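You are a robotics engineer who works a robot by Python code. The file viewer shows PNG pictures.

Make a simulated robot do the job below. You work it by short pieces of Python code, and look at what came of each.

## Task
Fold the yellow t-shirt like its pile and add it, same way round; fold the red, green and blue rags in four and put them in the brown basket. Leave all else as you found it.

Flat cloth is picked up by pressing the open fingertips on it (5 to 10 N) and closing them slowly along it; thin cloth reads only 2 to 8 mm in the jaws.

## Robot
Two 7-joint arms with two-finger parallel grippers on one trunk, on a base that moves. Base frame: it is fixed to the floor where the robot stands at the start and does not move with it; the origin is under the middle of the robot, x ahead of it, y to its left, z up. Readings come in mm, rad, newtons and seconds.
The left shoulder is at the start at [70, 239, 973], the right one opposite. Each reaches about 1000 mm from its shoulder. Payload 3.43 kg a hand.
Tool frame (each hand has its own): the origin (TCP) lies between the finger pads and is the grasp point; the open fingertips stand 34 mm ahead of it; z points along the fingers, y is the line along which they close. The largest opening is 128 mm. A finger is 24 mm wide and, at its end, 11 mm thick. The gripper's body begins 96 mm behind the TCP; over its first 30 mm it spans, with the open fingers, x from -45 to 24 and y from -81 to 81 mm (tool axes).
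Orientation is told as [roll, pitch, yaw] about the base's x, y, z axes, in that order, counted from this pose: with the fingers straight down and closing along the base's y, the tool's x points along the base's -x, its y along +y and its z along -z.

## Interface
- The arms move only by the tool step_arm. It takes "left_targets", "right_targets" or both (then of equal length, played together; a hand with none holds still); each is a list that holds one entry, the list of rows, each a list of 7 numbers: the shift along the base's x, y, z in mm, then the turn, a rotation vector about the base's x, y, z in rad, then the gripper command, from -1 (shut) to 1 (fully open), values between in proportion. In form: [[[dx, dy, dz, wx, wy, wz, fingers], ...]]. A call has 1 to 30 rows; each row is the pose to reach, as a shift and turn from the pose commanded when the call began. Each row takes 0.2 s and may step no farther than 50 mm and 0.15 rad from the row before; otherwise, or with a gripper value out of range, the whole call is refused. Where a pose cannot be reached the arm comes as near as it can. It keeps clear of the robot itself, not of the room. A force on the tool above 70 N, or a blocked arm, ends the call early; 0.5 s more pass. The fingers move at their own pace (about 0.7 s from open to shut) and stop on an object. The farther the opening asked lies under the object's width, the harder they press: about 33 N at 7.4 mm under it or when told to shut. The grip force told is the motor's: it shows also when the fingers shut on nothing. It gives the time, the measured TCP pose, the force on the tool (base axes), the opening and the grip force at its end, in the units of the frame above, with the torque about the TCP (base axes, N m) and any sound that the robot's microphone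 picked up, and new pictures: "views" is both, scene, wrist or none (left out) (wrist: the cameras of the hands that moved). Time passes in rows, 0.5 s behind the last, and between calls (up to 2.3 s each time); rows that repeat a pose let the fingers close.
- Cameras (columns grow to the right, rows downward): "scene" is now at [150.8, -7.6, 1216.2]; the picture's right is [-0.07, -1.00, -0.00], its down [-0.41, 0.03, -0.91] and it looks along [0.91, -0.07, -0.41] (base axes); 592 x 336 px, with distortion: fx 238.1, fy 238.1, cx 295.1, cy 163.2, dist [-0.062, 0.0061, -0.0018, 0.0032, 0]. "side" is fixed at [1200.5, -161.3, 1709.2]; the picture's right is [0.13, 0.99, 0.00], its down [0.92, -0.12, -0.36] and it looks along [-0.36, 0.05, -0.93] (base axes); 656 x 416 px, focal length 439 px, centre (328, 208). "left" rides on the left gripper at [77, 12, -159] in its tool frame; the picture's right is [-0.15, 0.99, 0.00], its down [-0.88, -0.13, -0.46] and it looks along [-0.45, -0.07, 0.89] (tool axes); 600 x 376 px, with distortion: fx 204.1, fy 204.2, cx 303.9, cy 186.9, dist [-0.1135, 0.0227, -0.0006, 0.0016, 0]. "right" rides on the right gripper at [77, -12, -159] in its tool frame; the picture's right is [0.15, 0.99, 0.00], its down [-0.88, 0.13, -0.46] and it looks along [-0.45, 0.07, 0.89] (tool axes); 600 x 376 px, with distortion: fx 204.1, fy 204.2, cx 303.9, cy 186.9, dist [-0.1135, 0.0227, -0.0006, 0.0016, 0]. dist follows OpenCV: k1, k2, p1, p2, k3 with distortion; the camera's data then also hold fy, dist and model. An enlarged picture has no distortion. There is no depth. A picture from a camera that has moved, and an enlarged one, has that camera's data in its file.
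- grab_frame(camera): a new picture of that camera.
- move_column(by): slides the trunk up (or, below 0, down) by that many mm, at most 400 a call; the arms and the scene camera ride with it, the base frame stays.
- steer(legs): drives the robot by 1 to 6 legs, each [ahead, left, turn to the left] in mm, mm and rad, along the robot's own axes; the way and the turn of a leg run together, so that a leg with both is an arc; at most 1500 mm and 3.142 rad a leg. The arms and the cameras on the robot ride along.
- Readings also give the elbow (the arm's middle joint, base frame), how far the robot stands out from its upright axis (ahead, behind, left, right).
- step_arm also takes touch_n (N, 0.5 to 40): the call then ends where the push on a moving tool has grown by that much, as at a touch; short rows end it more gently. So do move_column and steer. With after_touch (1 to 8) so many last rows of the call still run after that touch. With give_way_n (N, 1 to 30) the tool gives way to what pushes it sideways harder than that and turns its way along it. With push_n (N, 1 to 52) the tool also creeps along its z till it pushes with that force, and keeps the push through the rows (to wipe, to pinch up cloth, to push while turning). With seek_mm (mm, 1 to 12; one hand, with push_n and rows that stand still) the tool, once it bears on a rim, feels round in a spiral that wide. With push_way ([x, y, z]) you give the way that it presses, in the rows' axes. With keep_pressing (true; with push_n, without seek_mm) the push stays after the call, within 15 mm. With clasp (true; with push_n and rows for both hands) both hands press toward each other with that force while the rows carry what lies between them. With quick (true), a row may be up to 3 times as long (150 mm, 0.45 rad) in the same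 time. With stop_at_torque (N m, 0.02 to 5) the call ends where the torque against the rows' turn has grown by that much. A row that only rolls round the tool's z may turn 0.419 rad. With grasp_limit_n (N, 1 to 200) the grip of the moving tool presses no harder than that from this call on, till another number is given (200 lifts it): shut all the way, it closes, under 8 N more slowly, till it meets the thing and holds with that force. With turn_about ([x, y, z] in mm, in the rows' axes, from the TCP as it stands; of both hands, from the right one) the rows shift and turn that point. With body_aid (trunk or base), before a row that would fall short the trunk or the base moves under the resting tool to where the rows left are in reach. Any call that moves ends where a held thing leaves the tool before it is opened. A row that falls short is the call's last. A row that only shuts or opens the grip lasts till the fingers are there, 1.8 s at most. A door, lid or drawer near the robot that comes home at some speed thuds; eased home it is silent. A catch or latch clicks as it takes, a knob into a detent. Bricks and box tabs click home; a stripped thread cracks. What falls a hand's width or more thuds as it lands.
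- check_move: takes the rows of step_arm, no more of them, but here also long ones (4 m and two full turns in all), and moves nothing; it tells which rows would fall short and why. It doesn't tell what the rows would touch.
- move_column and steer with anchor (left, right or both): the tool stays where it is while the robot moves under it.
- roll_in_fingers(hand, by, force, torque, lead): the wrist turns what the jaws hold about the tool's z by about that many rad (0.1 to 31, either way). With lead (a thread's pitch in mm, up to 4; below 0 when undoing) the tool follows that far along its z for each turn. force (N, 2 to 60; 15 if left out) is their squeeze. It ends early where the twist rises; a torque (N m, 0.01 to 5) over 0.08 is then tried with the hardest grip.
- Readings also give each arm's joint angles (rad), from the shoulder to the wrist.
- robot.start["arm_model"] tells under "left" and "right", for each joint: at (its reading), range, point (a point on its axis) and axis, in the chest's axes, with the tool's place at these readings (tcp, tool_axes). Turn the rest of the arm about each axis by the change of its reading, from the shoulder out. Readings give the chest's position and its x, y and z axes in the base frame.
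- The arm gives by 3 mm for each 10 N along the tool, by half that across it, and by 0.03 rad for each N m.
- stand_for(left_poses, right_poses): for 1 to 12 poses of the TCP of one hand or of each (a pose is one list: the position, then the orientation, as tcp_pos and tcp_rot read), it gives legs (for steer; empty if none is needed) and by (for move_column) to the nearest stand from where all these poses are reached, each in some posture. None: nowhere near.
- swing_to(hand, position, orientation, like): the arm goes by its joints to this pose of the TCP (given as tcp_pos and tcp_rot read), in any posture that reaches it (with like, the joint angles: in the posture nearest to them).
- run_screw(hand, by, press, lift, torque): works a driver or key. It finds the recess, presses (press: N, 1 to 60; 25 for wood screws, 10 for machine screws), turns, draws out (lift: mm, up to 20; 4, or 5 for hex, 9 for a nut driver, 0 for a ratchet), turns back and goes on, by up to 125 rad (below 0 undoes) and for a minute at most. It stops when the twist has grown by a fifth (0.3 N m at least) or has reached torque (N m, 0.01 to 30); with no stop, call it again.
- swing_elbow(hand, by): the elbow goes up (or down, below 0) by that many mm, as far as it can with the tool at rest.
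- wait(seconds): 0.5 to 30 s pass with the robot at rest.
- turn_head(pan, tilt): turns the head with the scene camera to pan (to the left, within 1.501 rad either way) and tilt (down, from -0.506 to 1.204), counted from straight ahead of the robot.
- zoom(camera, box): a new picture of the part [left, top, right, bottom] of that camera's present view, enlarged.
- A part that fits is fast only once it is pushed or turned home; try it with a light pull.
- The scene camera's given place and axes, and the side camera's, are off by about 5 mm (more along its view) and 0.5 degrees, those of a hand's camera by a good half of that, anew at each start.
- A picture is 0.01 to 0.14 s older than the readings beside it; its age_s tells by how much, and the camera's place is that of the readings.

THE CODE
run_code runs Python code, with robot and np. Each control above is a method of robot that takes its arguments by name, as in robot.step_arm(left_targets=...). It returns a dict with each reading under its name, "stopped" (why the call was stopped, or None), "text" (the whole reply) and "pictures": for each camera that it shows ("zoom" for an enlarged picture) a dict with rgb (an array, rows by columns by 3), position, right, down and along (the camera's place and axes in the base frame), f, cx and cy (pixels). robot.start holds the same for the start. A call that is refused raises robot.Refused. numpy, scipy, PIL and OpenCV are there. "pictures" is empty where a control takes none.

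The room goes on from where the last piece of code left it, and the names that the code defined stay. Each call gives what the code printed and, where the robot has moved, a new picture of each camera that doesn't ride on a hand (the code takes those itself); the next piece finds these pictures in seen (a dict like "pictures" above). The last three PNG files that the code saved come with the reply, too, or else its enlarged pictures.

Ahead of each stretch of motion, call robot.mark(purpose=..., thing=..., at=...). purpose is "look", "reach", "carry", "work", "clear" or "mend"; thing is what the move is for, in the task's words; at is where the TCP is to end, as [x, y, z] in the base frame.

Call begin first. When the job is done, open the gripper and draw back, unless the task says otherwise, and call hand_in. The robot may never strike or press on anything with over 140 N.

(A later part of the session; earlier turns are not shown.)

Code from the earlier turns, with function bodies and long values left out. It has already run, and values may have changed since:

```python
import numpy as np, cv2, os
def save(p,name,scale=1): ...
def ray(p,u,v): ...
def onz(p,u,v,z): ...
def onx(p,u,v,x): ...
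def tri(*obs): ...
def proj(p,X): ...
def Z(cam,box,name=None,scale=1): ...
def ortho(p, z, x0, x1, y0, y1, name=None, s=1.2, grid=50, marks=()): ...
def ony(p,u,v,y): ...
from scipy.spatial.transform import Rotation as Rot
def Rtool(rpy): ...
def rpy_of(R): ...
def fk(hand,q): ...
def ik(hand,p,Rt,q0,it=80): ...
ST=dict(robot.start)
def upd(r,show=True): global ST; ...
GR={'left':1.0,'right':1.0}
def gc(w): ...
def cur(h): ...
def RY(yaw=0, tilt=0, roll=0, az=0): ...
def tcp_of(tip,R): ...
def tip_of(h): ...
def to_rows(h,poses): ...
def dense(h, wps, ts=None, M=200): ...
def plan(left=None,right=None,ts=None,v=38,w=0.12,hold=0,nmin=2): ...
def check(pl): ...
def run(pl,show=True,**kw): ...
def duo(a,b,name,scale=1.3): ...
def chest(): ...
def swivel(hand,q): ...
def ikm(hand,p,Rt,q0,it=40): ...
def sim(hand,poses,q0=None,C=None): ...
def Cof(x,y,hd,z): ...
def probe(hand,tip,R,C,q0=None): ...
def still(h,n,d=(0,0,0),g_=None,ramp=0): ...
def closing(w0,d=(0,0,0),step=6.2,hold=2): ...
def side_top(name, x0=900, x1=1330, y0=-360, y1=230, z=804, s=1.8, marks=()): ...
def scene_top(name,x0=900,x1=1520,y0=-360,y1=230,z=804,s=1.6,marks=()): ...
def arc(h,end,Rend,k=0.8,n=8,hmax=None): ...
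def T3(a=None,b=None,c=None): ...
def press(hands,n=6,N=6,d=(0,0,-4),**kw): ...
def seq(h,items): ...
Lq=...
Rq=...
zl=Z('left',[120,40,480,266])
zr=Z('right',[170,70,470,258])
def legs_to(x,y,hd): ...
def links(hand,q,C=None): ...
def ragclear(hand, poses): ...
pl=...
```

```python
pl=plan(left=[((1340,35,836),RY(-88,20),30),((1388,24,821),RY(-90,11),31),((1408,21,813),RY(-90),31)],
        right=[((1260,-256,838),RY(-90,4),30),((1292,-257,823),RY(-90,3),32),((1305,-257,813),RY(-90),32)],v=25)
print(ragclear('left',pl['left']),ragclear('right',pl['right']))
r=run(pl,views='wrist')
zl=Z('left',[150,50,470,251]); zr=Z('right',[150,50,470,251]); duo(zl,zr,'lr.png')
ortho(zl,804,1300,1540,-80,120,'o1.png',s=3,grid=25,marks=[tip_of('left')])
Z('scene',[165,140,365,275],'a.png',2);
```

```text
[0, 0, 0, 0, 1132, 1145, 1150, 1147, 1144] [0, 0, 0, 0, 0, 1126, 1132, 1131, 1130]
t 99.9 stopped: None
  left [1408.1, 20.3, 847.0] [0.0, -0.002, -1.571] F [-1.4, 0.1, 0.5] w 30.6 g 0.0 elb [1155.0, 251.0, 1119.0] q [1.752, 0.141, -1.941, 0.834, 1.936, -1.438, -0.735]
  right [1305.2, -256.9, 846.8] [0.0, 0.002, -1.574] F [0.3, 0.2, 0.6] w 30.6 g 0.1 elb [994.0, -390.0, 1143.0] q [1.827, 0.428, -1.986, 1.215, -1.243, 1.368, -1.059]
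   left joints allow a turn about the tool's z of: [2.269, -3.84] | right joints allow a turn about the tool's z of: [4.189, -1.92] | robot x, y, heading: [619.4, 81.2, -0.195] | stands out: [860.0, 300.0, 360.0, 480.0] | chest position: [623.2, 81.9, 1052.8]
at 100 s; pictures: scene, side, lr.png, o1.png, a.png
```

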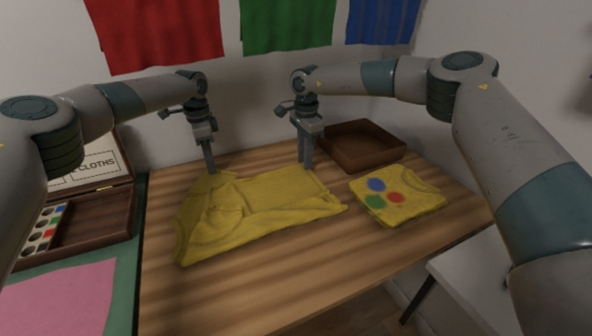

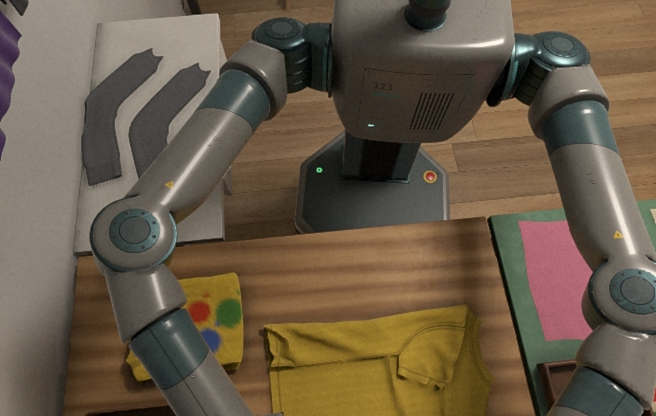

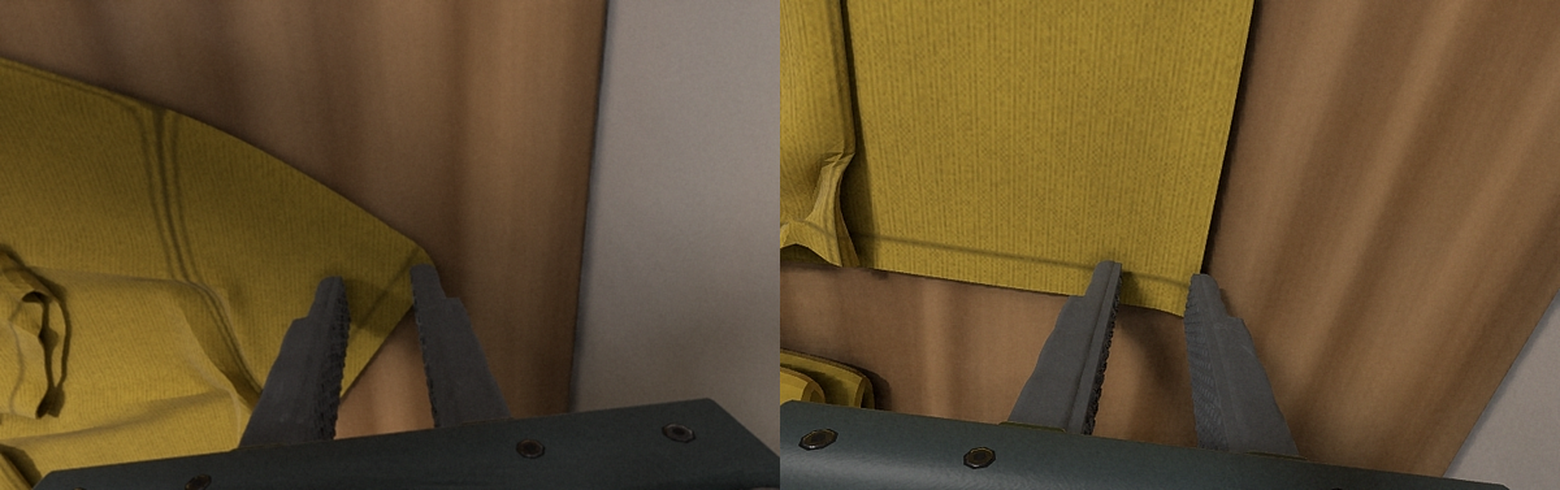

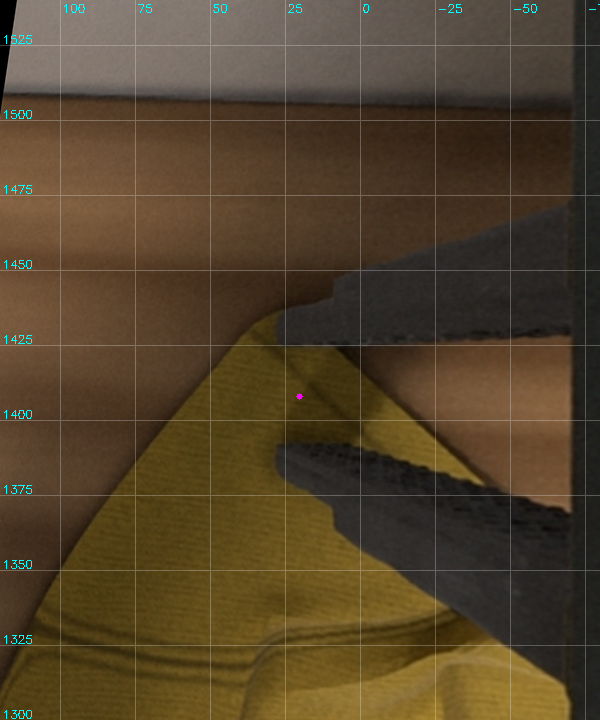

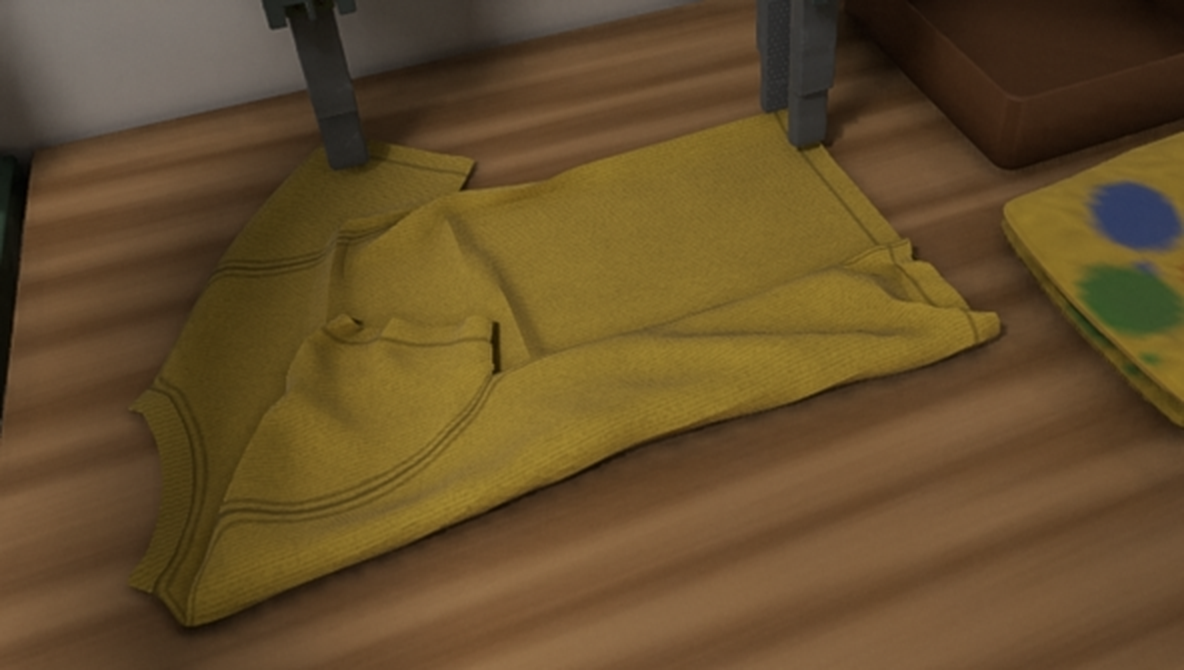

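```python
r=upd(robot.step_arm(left_targets=[still('left',7,(1,0,-6),ramp=1)],right_targets=[still('right',7,(0,0,-6),ramp=1)],push_n=7),show=True)
r=upd(robot.step_arm(left_targets=[closing(31,(-13.5,0,0),step=5.5)],right_targets=[closing(31,(-13.5,0,0),step=5.5)],push_n=7,views='wrist'))
GR['left']=GR['right']=-1.0
duo(Z('left',[150,50,470,251]),Z('right',[150,50,470,251]),'lr.png'); Z('scene',[165,140,365,275],'a.png',2); print(tip_of('left'),tip_of('right'))
```

```text
t 101.6 stopped: None
  left [1409.1, 21.0, 836.1] [0.004, -0.003, -1.569] F [0.0, 0.1, 6.9] w 30.6 g 0.1 elb [1156.0, 250.0, 1111.0] q [1.733, 0.141, -1.939, 0.829, 1.922, -1.424, -0.738]
  right [1305.5, -257.2, 836.6] [0.0, 0.0, -1.574] F [-0.3, -0.8, 6.4] w 30.6 g 0.0 elb [996.0, -389.0, 1136.0] q [1.81, 0.424, -1.99, 1.208, -1.251, 1.36, -1.063]
   left joints allow a turn about the tool's z of: [2.269, -3.84] | right joints allow a turn about the tool's z of: [4.189, -1.92] | robot x, y, heading: [619.4, 81.1, -0.195] | stands out: [860.0, 300.0, 360.0, 480.0] | chest position: [621.9, 82.2, 1053.0]
t 103.5 stopped: None
  left [1396.3, 21.2, 836.1] [0.005, 0.0, -1.567] F [1.6, -0.1, 8.0] w 2.4 g 33.2 elb [1157.0, 263.0, 1117.0] q [1.747, 0.171, -1.937, 0.923, 1.909, -1.408, -0.675]
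  right [1293.5, -256.9, 836.8] [0.007, -0.002, -1.573] F [1.7, -0.4, 7.0] w 3.1 g 33.1 elb [989.0, -400.0, 1140.0] q [1.824, 0.454, -1.993, 1.279, -1.265, 1.342, -1.023]
   left joints allow a turn about the tool's z of: [2.269, -3.84] | right joints allow a turn about the tool's z of: [4.189, -1.92] | robot x, y, heading: [619.4, 81.1, -0.195] | stands out: [840.0, 300.0, 370.0, 490.0] | chest position: [622.1, 82.3, 1052.9]
[1396.46999807   21.20064537  802.100425  ] [1293.73784763 -256.96852259  802.80090099]
at 104 s; pictures: scene, side, lr.png, a.png
```

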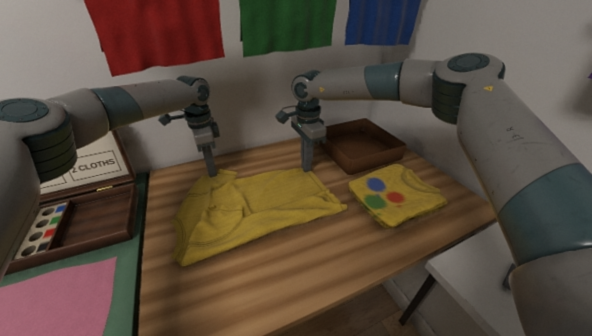

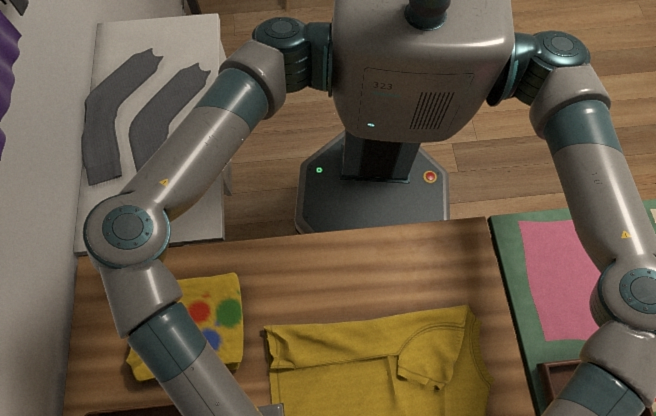

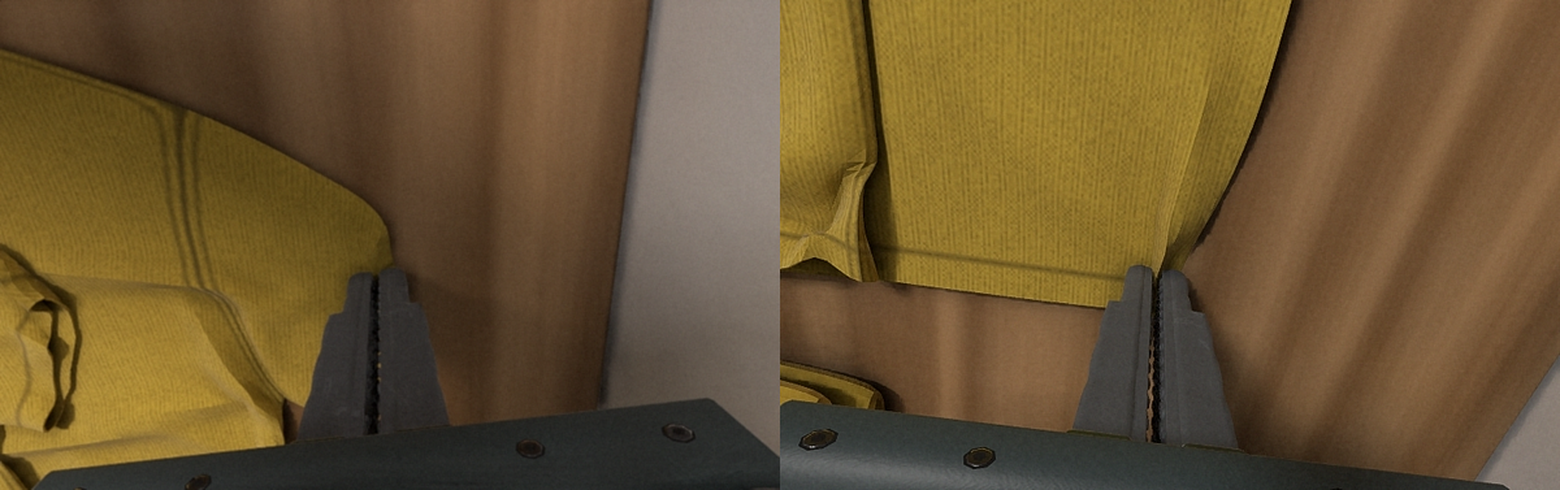

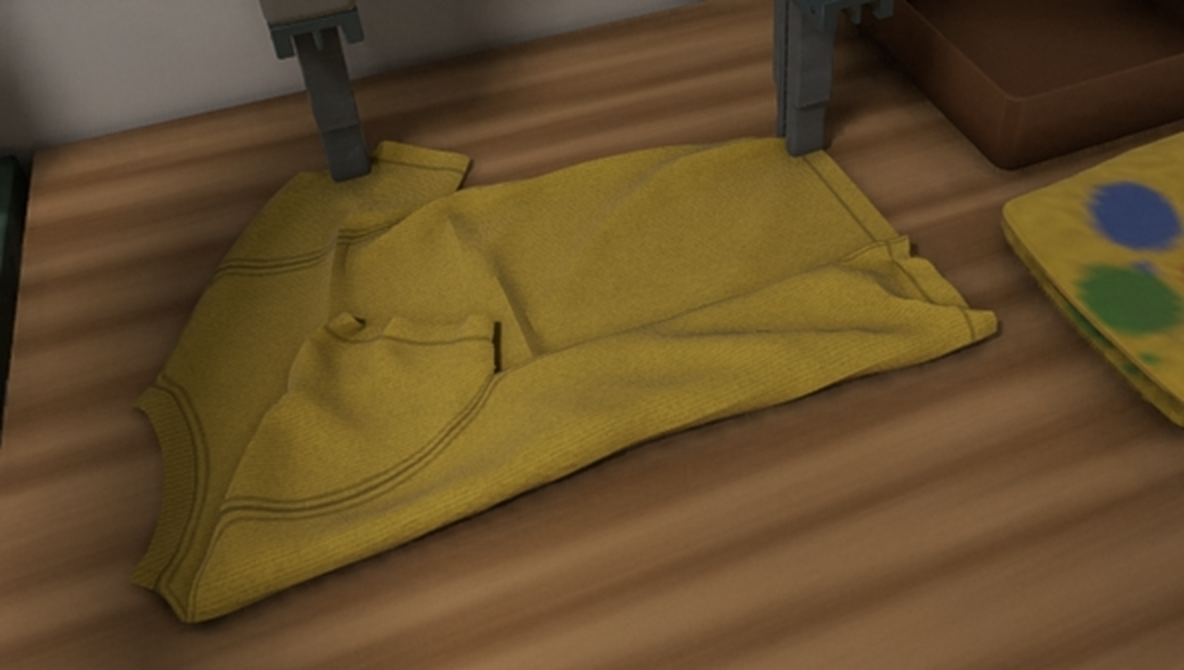

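```python
robot.mark(purpose='work',thing='yellow t-shirt, fold far side in',at=[1145,42,850])
pl=plan(left=[((1398,34,807),RY(-90,3),None),((1399,43,810),RY(-90,6),None)],right=[((1296,-261,806),RY(-90,2),None),((1297,-264,808),RY(-90,4),None)],v=8)
r=run(pl,views='wrist')
duo(Z('left',[100,30,470,262]),Z('right',[100,30,470,262]),'lr.png'); Z('scene',[165,140,365,275],'a.png',2); side_top('o1.png');
```

```text
t 105.9 stopped: None
  left [1394.8, 42.5, 840.4] [0.098, -0.002, -1.574] F [-0.2, -0.5, 0.0] w 2.4 g 33.1 elb [1156.0, 303.0, 1133.0] q [1.791, 0.264, -1.957, 1.119, 1.826, -1.319, -0.574]
  right [1293.6, -263.9, 838.4] [0.059, -0.002, -1.573] F [-0.1, 0.4, 0.5] w 3.1 g 33.6 elb [979.0, -412.0, 1143.0] q [1.836, 0.49, -1.993, 1.339, -1.306, 1.295, -0.997]
   left joints allow a turn about the tool's z of: [2.443, -3.665] | right joints allow a turn about the tool's z of: [4.189, -1.92] | robot x, y, heading: [619.4, 81.1, -0.195] | stands out: [830.0, 300.0, 410.0, 500.0] | chest position: [623.0, 82.0, 1052.8]
at 106 s; pictures: scene, side, lr.png, a.png, o1.png
```

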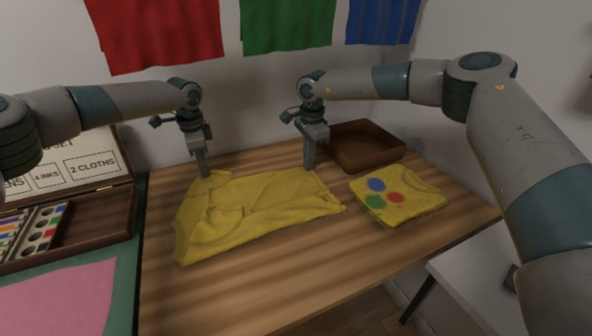

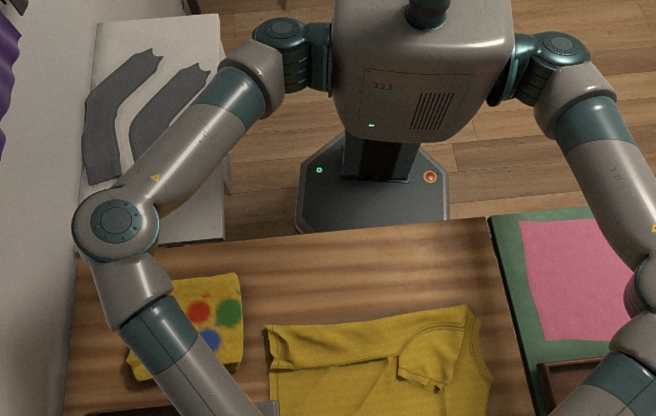

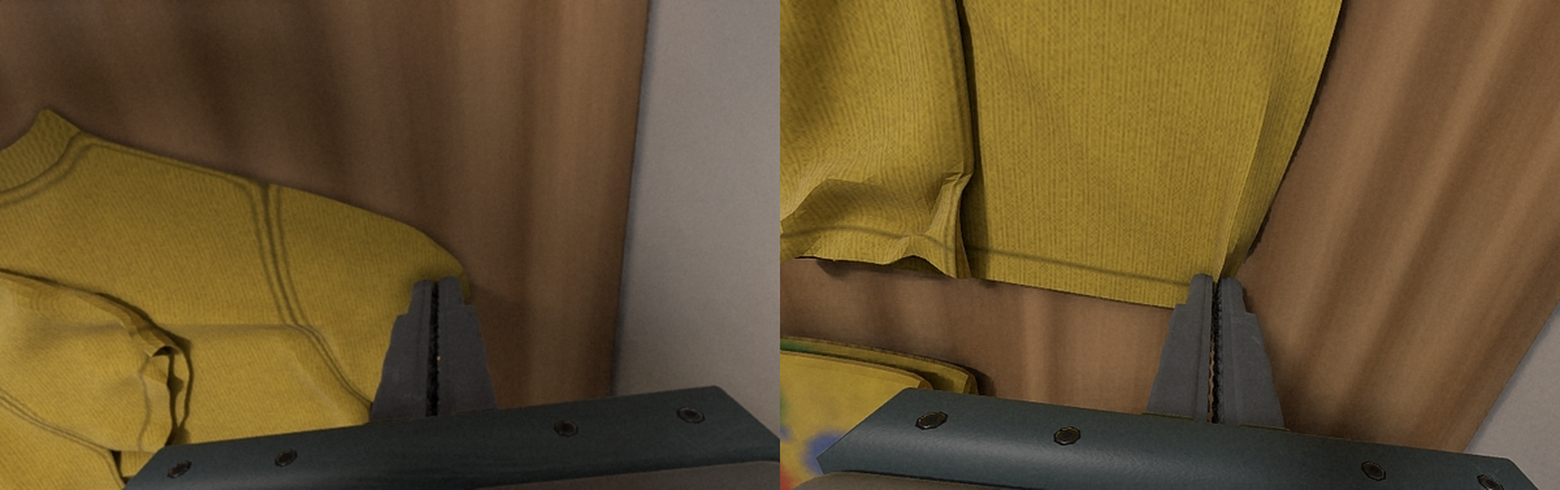

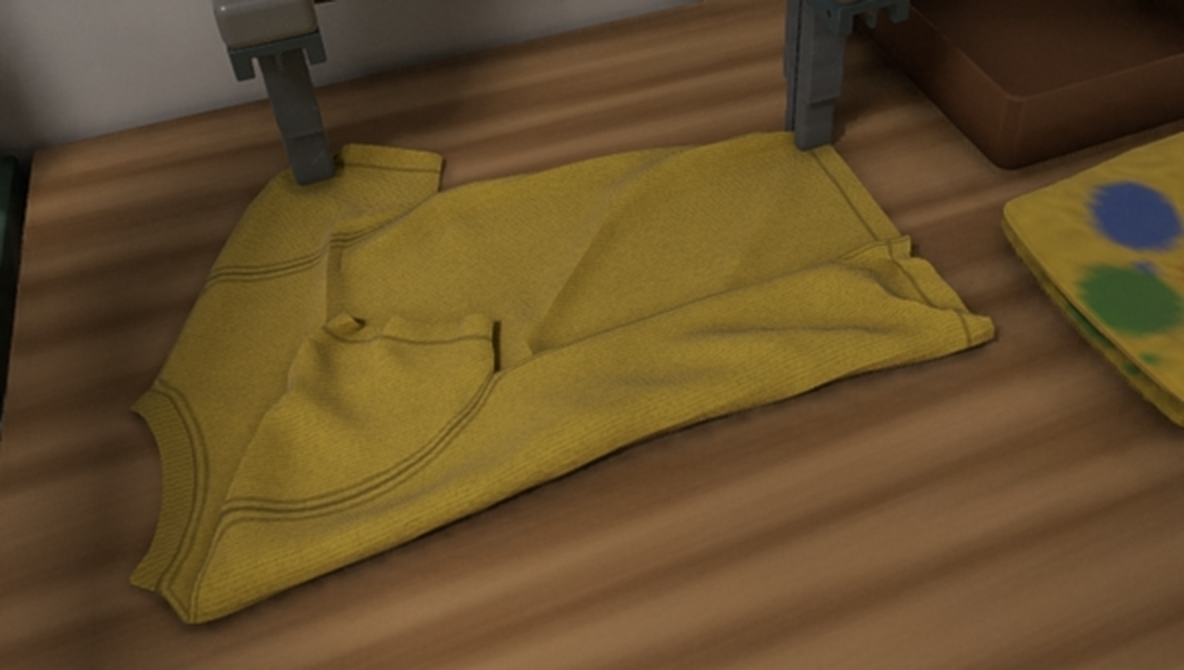

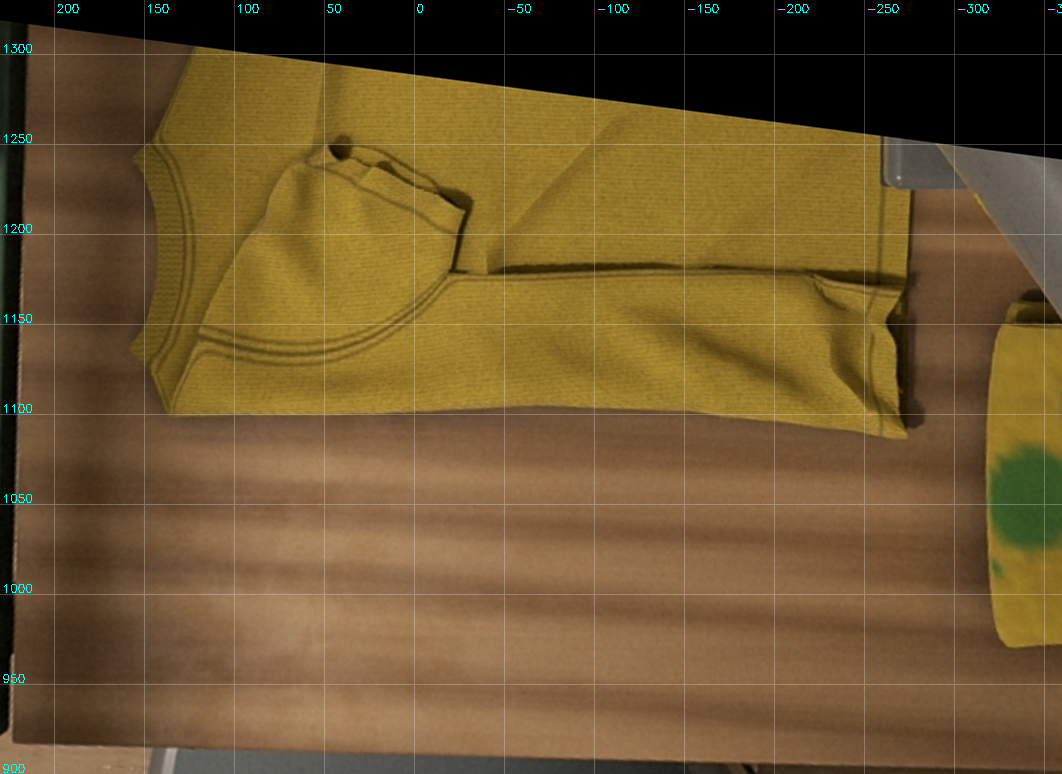

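```python
def arc2(h,end,yaw0,yaw1,tilts,k=0.85,az=0):
    a=tip_of(h); end=np.array(end,float); r_=np.linalg.norm((end-a)[:2])/2; n=len(tilts); w=[]
    for i in range(1,n+1):
        th=np.pi*i/n; s_=0.75*(1-np.cos(th))/2+0.25*i/n
        p=a+(end-a)*s_; p[2]+=k*r_*np.sin(th); w.append((p,RY(yaw0+(yaw1-yaw0)*i/n,tilts[i-1],az=az),None))
    return w
pl=plan(left=arc2('left',(1174,45,834),-90,-92,[21,28,31,33,35,36,37,38],k=0.8),right=arc2('right',(1230,-263,820),-90,-90,[9,13,17,21,25,28,31,33],k=0.85),v=28,w=0.13)
check(pl); print(ragclear('left',pl['left']),ragclear('right',pl['right'])); print([o[3].round() for o in sim('right',pl['right'])][::4])
r=run(pl,views='wrist')
duo(Z('left',[100,30,470,262]),Z('right',[100,30,470,262]),'lr.png'); Z('scene',[165,140,365,275],'a.png',2); side_top('o1.png');
```

```text
15 rows; every row is in reach
[1143, 1147, 1140, 0, 0, 0, 0, 0, 0, 0, 0, 0, 0, 0, 0] [1108, 1096, 0, 0, 0, 0, 0, 0, 0, 0, 0, 0, 0, 0, 0]
[array([ 980., -414., 1142.]), array([ 946., -448., 1161.]), array([ 906., -482., 1171.]), array([ 879., -507., 1156.])]
t 109.4 stopped: None
  left [1153.4, 44.9, 859.9] [0.663, 0.024, -1.597] F [-1.9, -0.8, -1.0] w 2.4 g 33.9 elb [1121.0, 299.0, 1239.0] q [2.066, 0.232, -2.11, 2.323, 1.119, -1.381, 0.745]
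  right [1211.2, -264.0, 848.6] [0.578, 0.002, -1.569] F [-0.9, -0.8, 1.0] w 2.7 g 33.2 elb [873.0, -512.0, 1150.0] q [1.936, 0.822, -2.072, 2.082, -2.037, 0.988, -0.332]
   left joints allow a turn about the tool's z of: [4.014, -2.618] | right joints allow a turn about the tool's z of: [3.491, -2.793] | robot x, y, heading: [619.4, 81.2, -0.195] | stands out: [680.0, 300.0, 400.0, 620.0] | chest position: [621.8, 81.7, 1052.3]
at 110 s; pictures: scene, side, lr.png, a.png, o1.png
```

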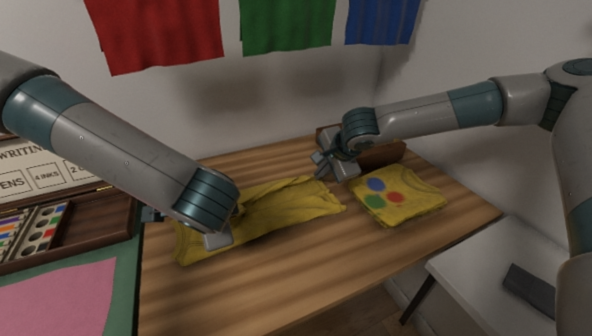

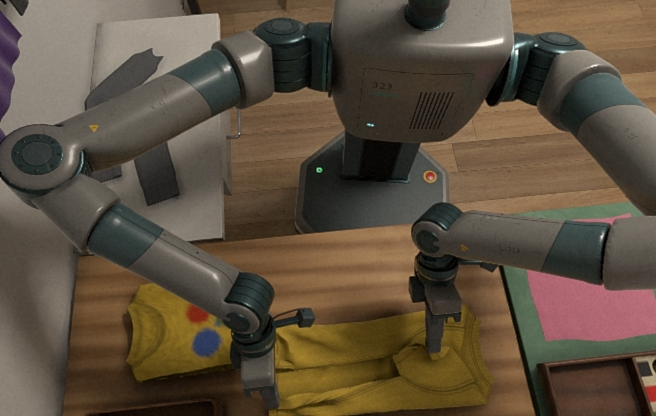

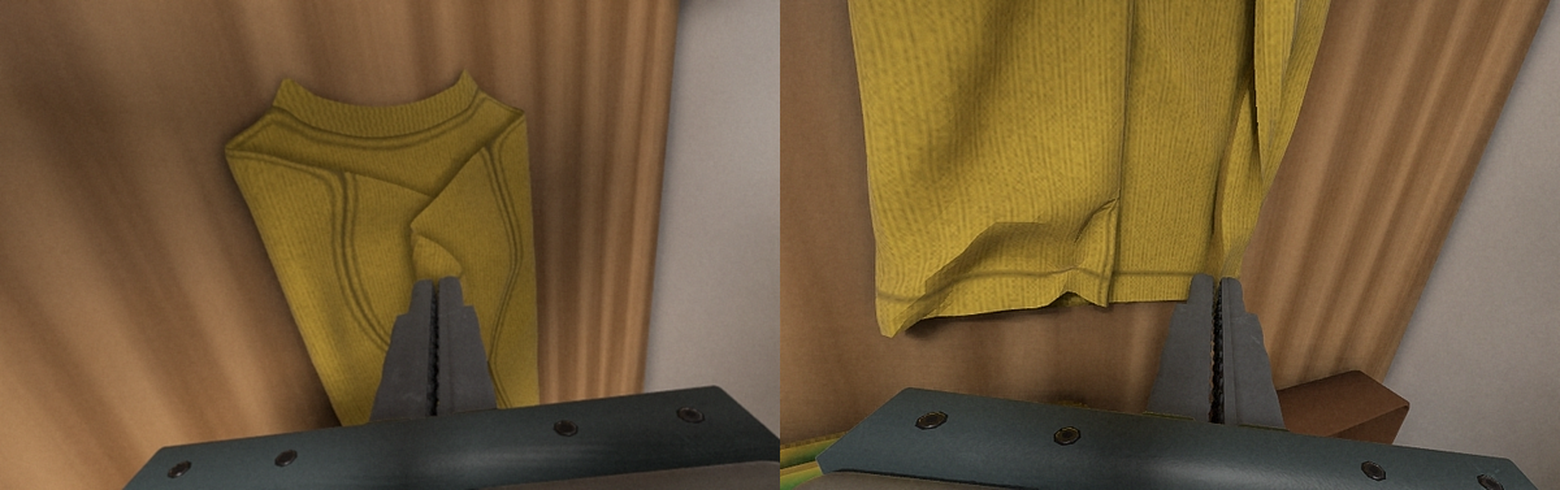

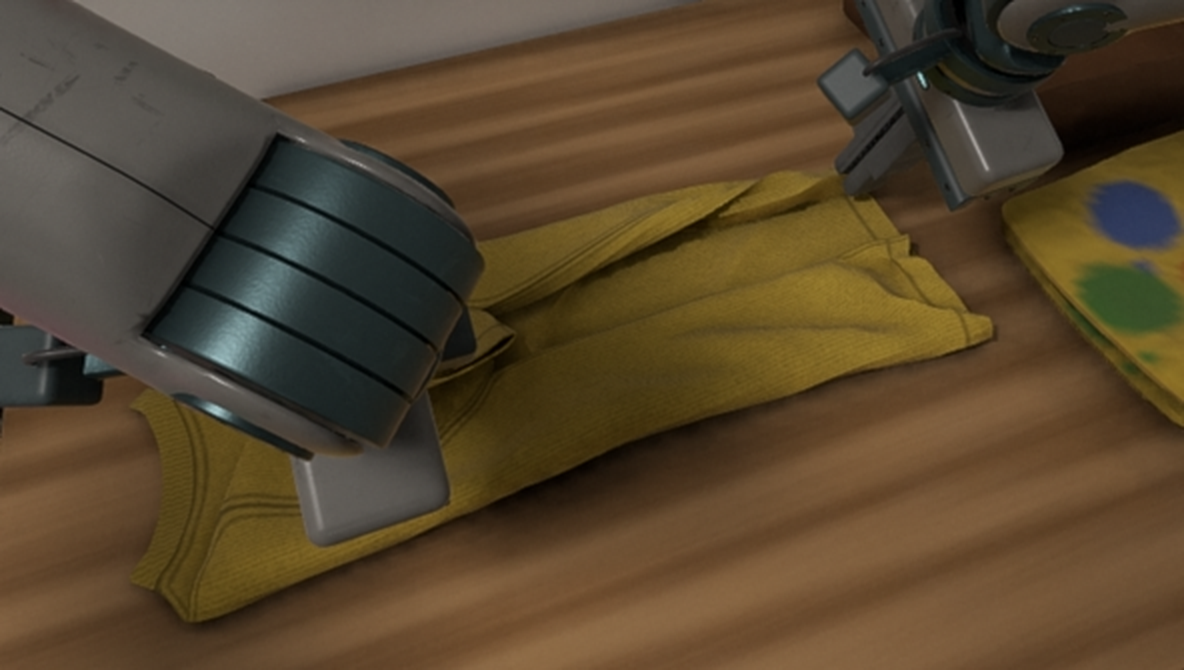

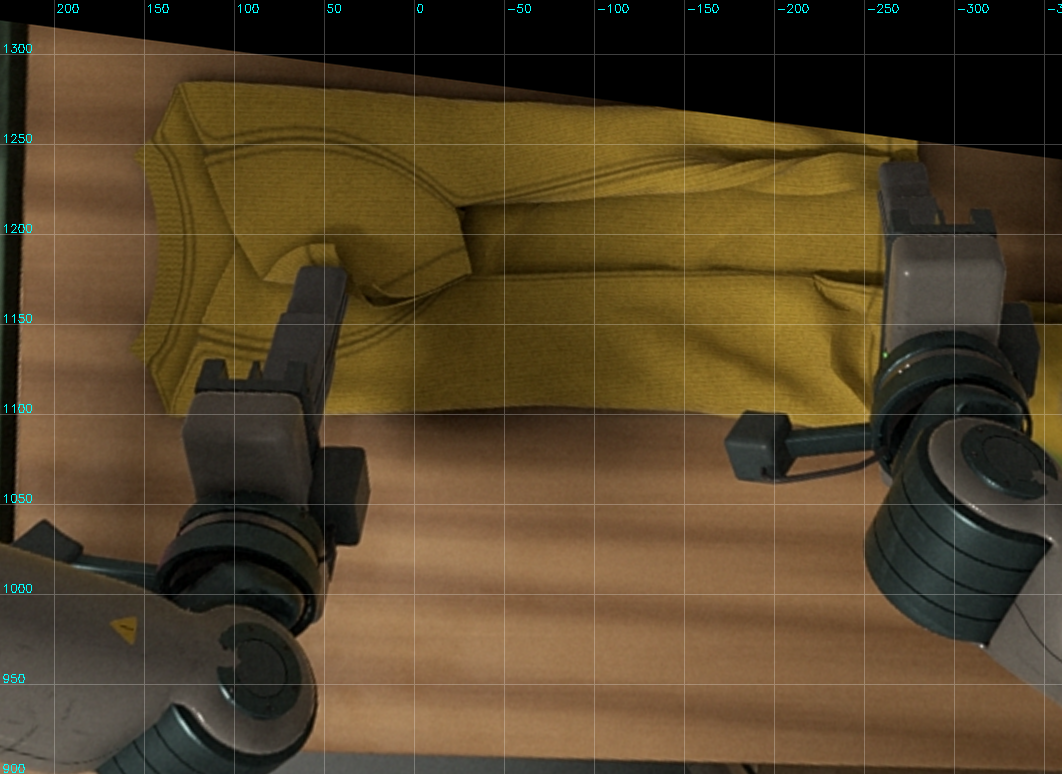

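```python
Lq=seq('left',[((1170,45,830),RY(-92,38),0),((1166,45,827),RY(-92,38),0),((1166,45,827),RY(-92,38),12),((1163,45,828),RY(-92,36),26),((1155,45,830),RY(-92,32),34),((1142,45,833),RY(-92,26),34),((1128,45,842),RY(-92,20),34),((1122,45,862),RY(-92,14),34)])
Rq=seq('right',[((1229,-263,820),RY(-90,33),0),((1228,-263,820),RY(-90,32),0),((1228,-263,821),RY(-90,31),12),((1229,-263,824),RY(-90,29),28),((1229,-263,830),RY(-90,25),42),((1228,-263,840),RY(-90,20),48),((1226,-263,852),RY(-90,15),48),((1224,-263,864),RY(-90,10),48)])
pl={'left':Lq,'right':Rq}; check(pl)
robot.mark(purpose='clear',thing='yellow t-shirt, far side',at=[1114,45,895])
r=run(pl,views='wrist')
duo(Z('left',[100,30,470,262]),Z('right',[100,30,470,262]),'lr.png'); Z('scene',[165,140,365,275],'a.png',2); side_top('o1.png');
```

```text
8 rows; every row is in reach
t 111.9 stopped: None
  left [1113.6, 45.1, 894.8] [0.248, 0.007, -1.602] F [-1.4, -0.1, -0.5] w 34.3 g 0.0 elb [1111.0, 355.0, 1252.0] q [2.105, 0.365, -1.953, 2.196, 1.642, -1.237, 0.353]
  right [1218.0, -262.4, 897.1] [0.176, 0.0, -1.569] F [-0.8, 0.3, 0.1] w 47.9 g 0.1 elb [911.0, -466.0, 1195.0] q [2.023, 0.667, -2.033, 1.742, -1.379, 1.225, -0.777]
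   left joints allow a turn about the tool's z of: [3.316, -2.618] | right joints allow a turn about the tool's z of: [3.84, -2.094] | robot x, y, heading: [619.4, 81.2, -0.195] | stands out: [710.0, 300.0, 440.0, 570.0] | chest position: [622.1, 82.0, 1052.7]
at 112 s; pictures: scene, side, lr.png, a.png, o1.png
```

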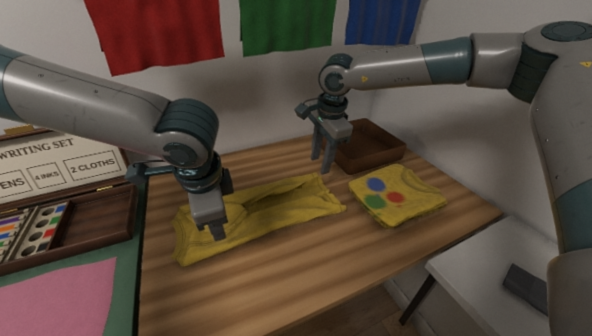

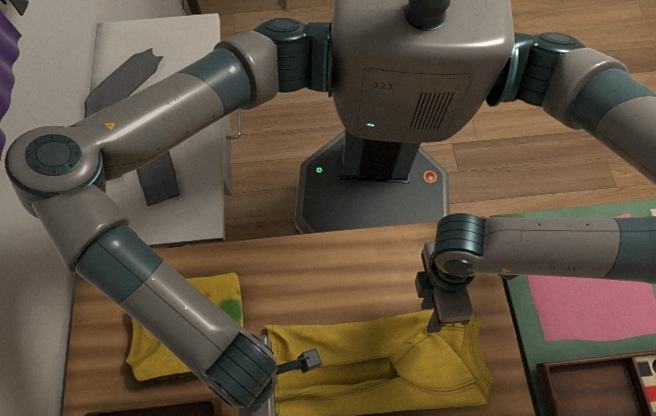

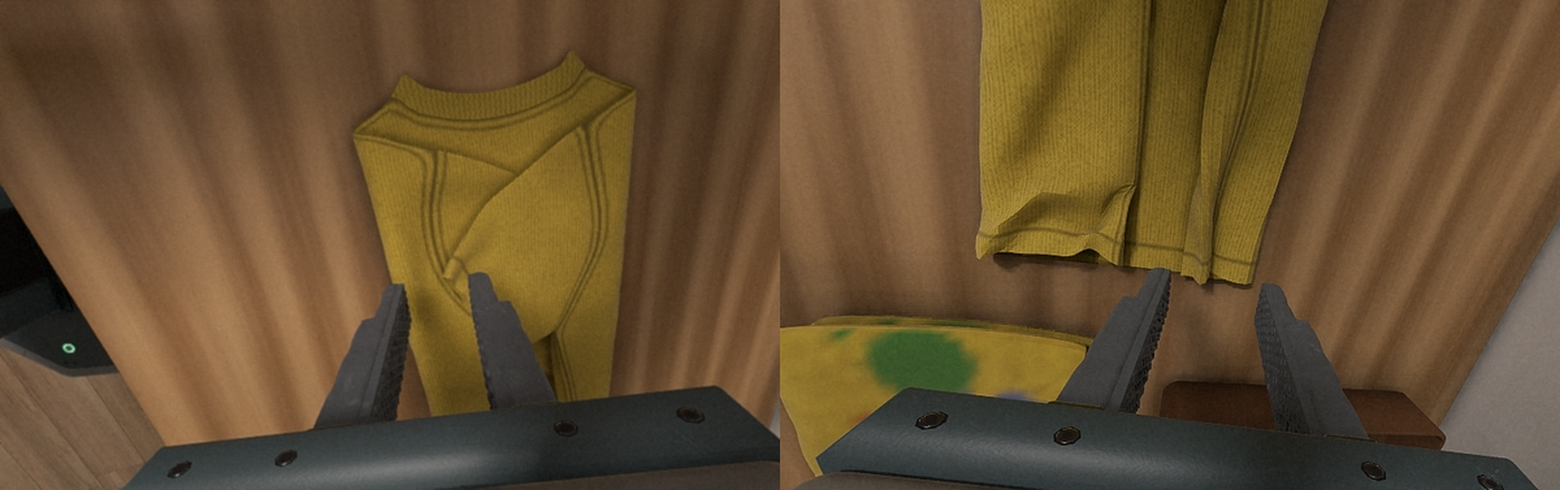

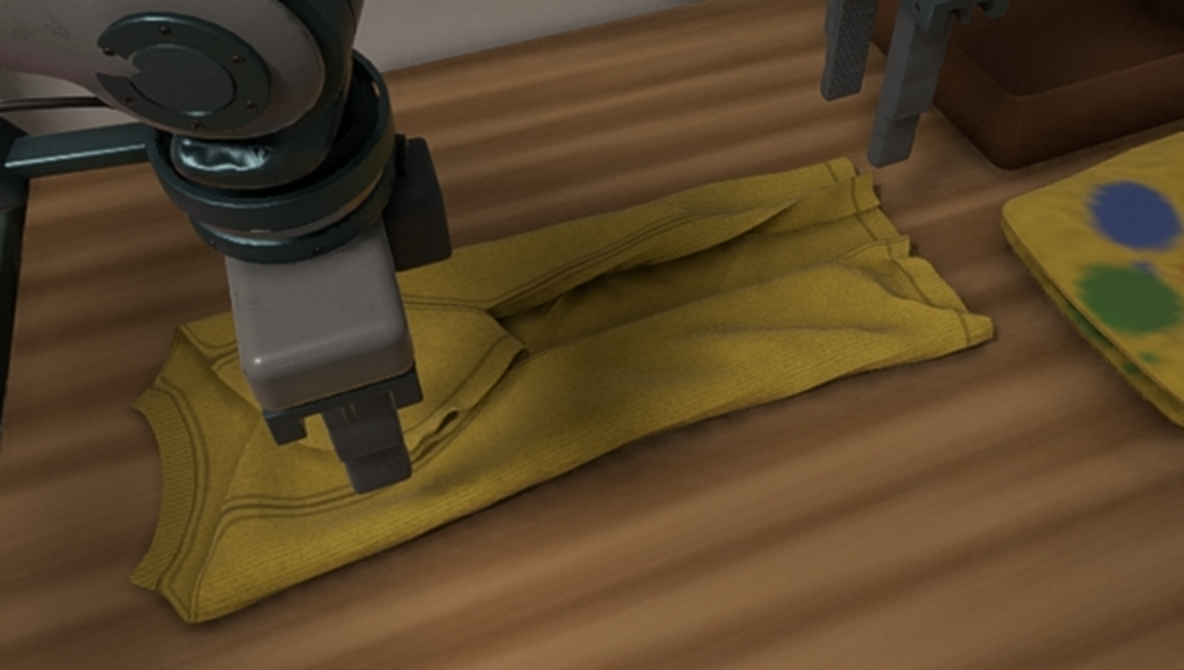

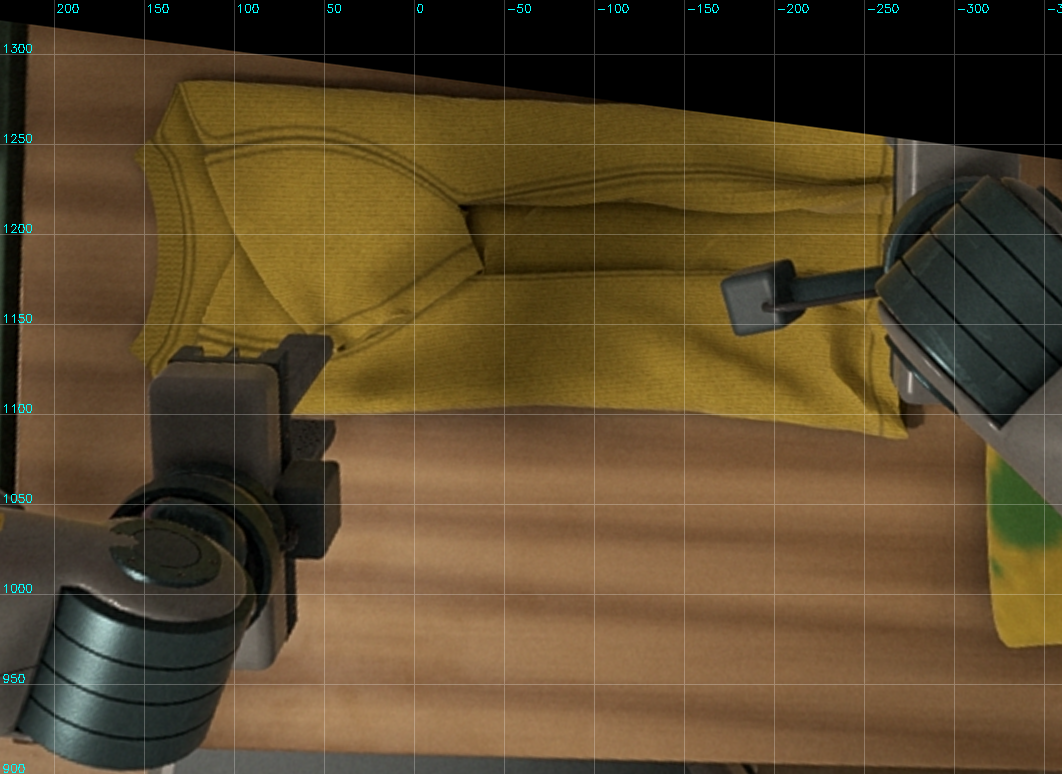

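```python
robot.mark(purpose='carry',thing='yellow t-shirt, into line with its pile',at=[1067,68,838])
pl=plan(left=[((1170,55,858),RY(-91,5),85),((1191,60,824),RY(-91),96)],right=[((1195,-218,858),RY(-90,3),85),((1180,-200,824),RY(-91),96)],v=28)
r=run(pl,show=False)
r=press(['left','right'],n=7,N=5,d=(0,0,-8)); print(tip_of('left'),tip_of('right'))
tl=tip_of('left'); tr=tip_of('right')
pl=plan(left=[(tl+[-124,6,0],RY(-89.5),None)],right=[(tr+[-113,6,0],RY(-89.5),None)],v=16)
print([o[3].round() for o in sim('right',pl['right'])][::3])
r=run(pl,push_n=4,views='wrist')
duo(r['pictures']['left'],r['pictures']['right'],'lr.png'); side_top('o1.png',y0=-600,s=1.4);
```

```text
t 115.7 stopped: None
  left [1191.3, 60.9, 845.9] [-0.002, -0.004, -1.59] F [-0.3, -0.7, 1.1] w 94.5 g 0.0 elb [1136.0, 383.0, 1181.0] q [1.929, 0.443, -1.972, 1.862, 1.82, -1.251, -0.077]
  right [1179.8, -199.9, 843.3] [-0.002, 0.005, -1.585] F [0.6, 0.2, 0.9] w 95.9 g 0.0 elb [951.0, -434.0, 1175.0] q [1.939, 0.56, -2.032, 1.775, -1.306, 1.262, -0.654]
   left joints allow a turn about the tool's z of: [2.967, -3.316] | right joints allow a turn about the tool's z of: [3.84, -2.269] | robot x, y, heading: [619.4, 81.2, -0.195] | stands out: [680.0, 300.0, 470.0, 520.0] | chest position: [622.3, 82.3, 1052.5]
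[1191.22940106   60.76533148  811.90034   ] [1179.73442143 -199.72905238  809.300493  ]
[array([ 951., -435., 1174.]), array([ 935., -450., 1180.]), array([ 919., -463., 1186.]), array([ 908., -472., 1189.])]
t 118.3 stopped: None
  left [1067.1, 66.3, 840.9] [0.005, -0.002, -1.564] F [1.4, -0.5, 3.6] w 94.5 g 0.8 elb [1132.0, 378.0, 1195.0] q [1.962, 0.428, -1.943, 2.225, 1.733, -1.203, 0.335]
  right [1066.9, -194.0, 839.3] [0.002, -0.004, -1.569] F [2.1, -0.2, 2.6] w 95.9 g 0.1 elb [908.0, -474.0, 1182.0] q [1.991, 0.689, -2.04, 2.162, -1.407, 1.241, -0.4]
   left joints allow a turn about the tool's z of: [3.316, -2.967] | right joints allow a turn about the tool's z of: [3.491, -2.618] | robot x, y, heading: [619.4, 81.1, -0.195] | stands out: [560.0, 300.0, 460.0, 570.0] | chest position: [621.6, 82.3, 1052.5]
at 118 s; pictures: scene, side, lr.png, o1.png
```

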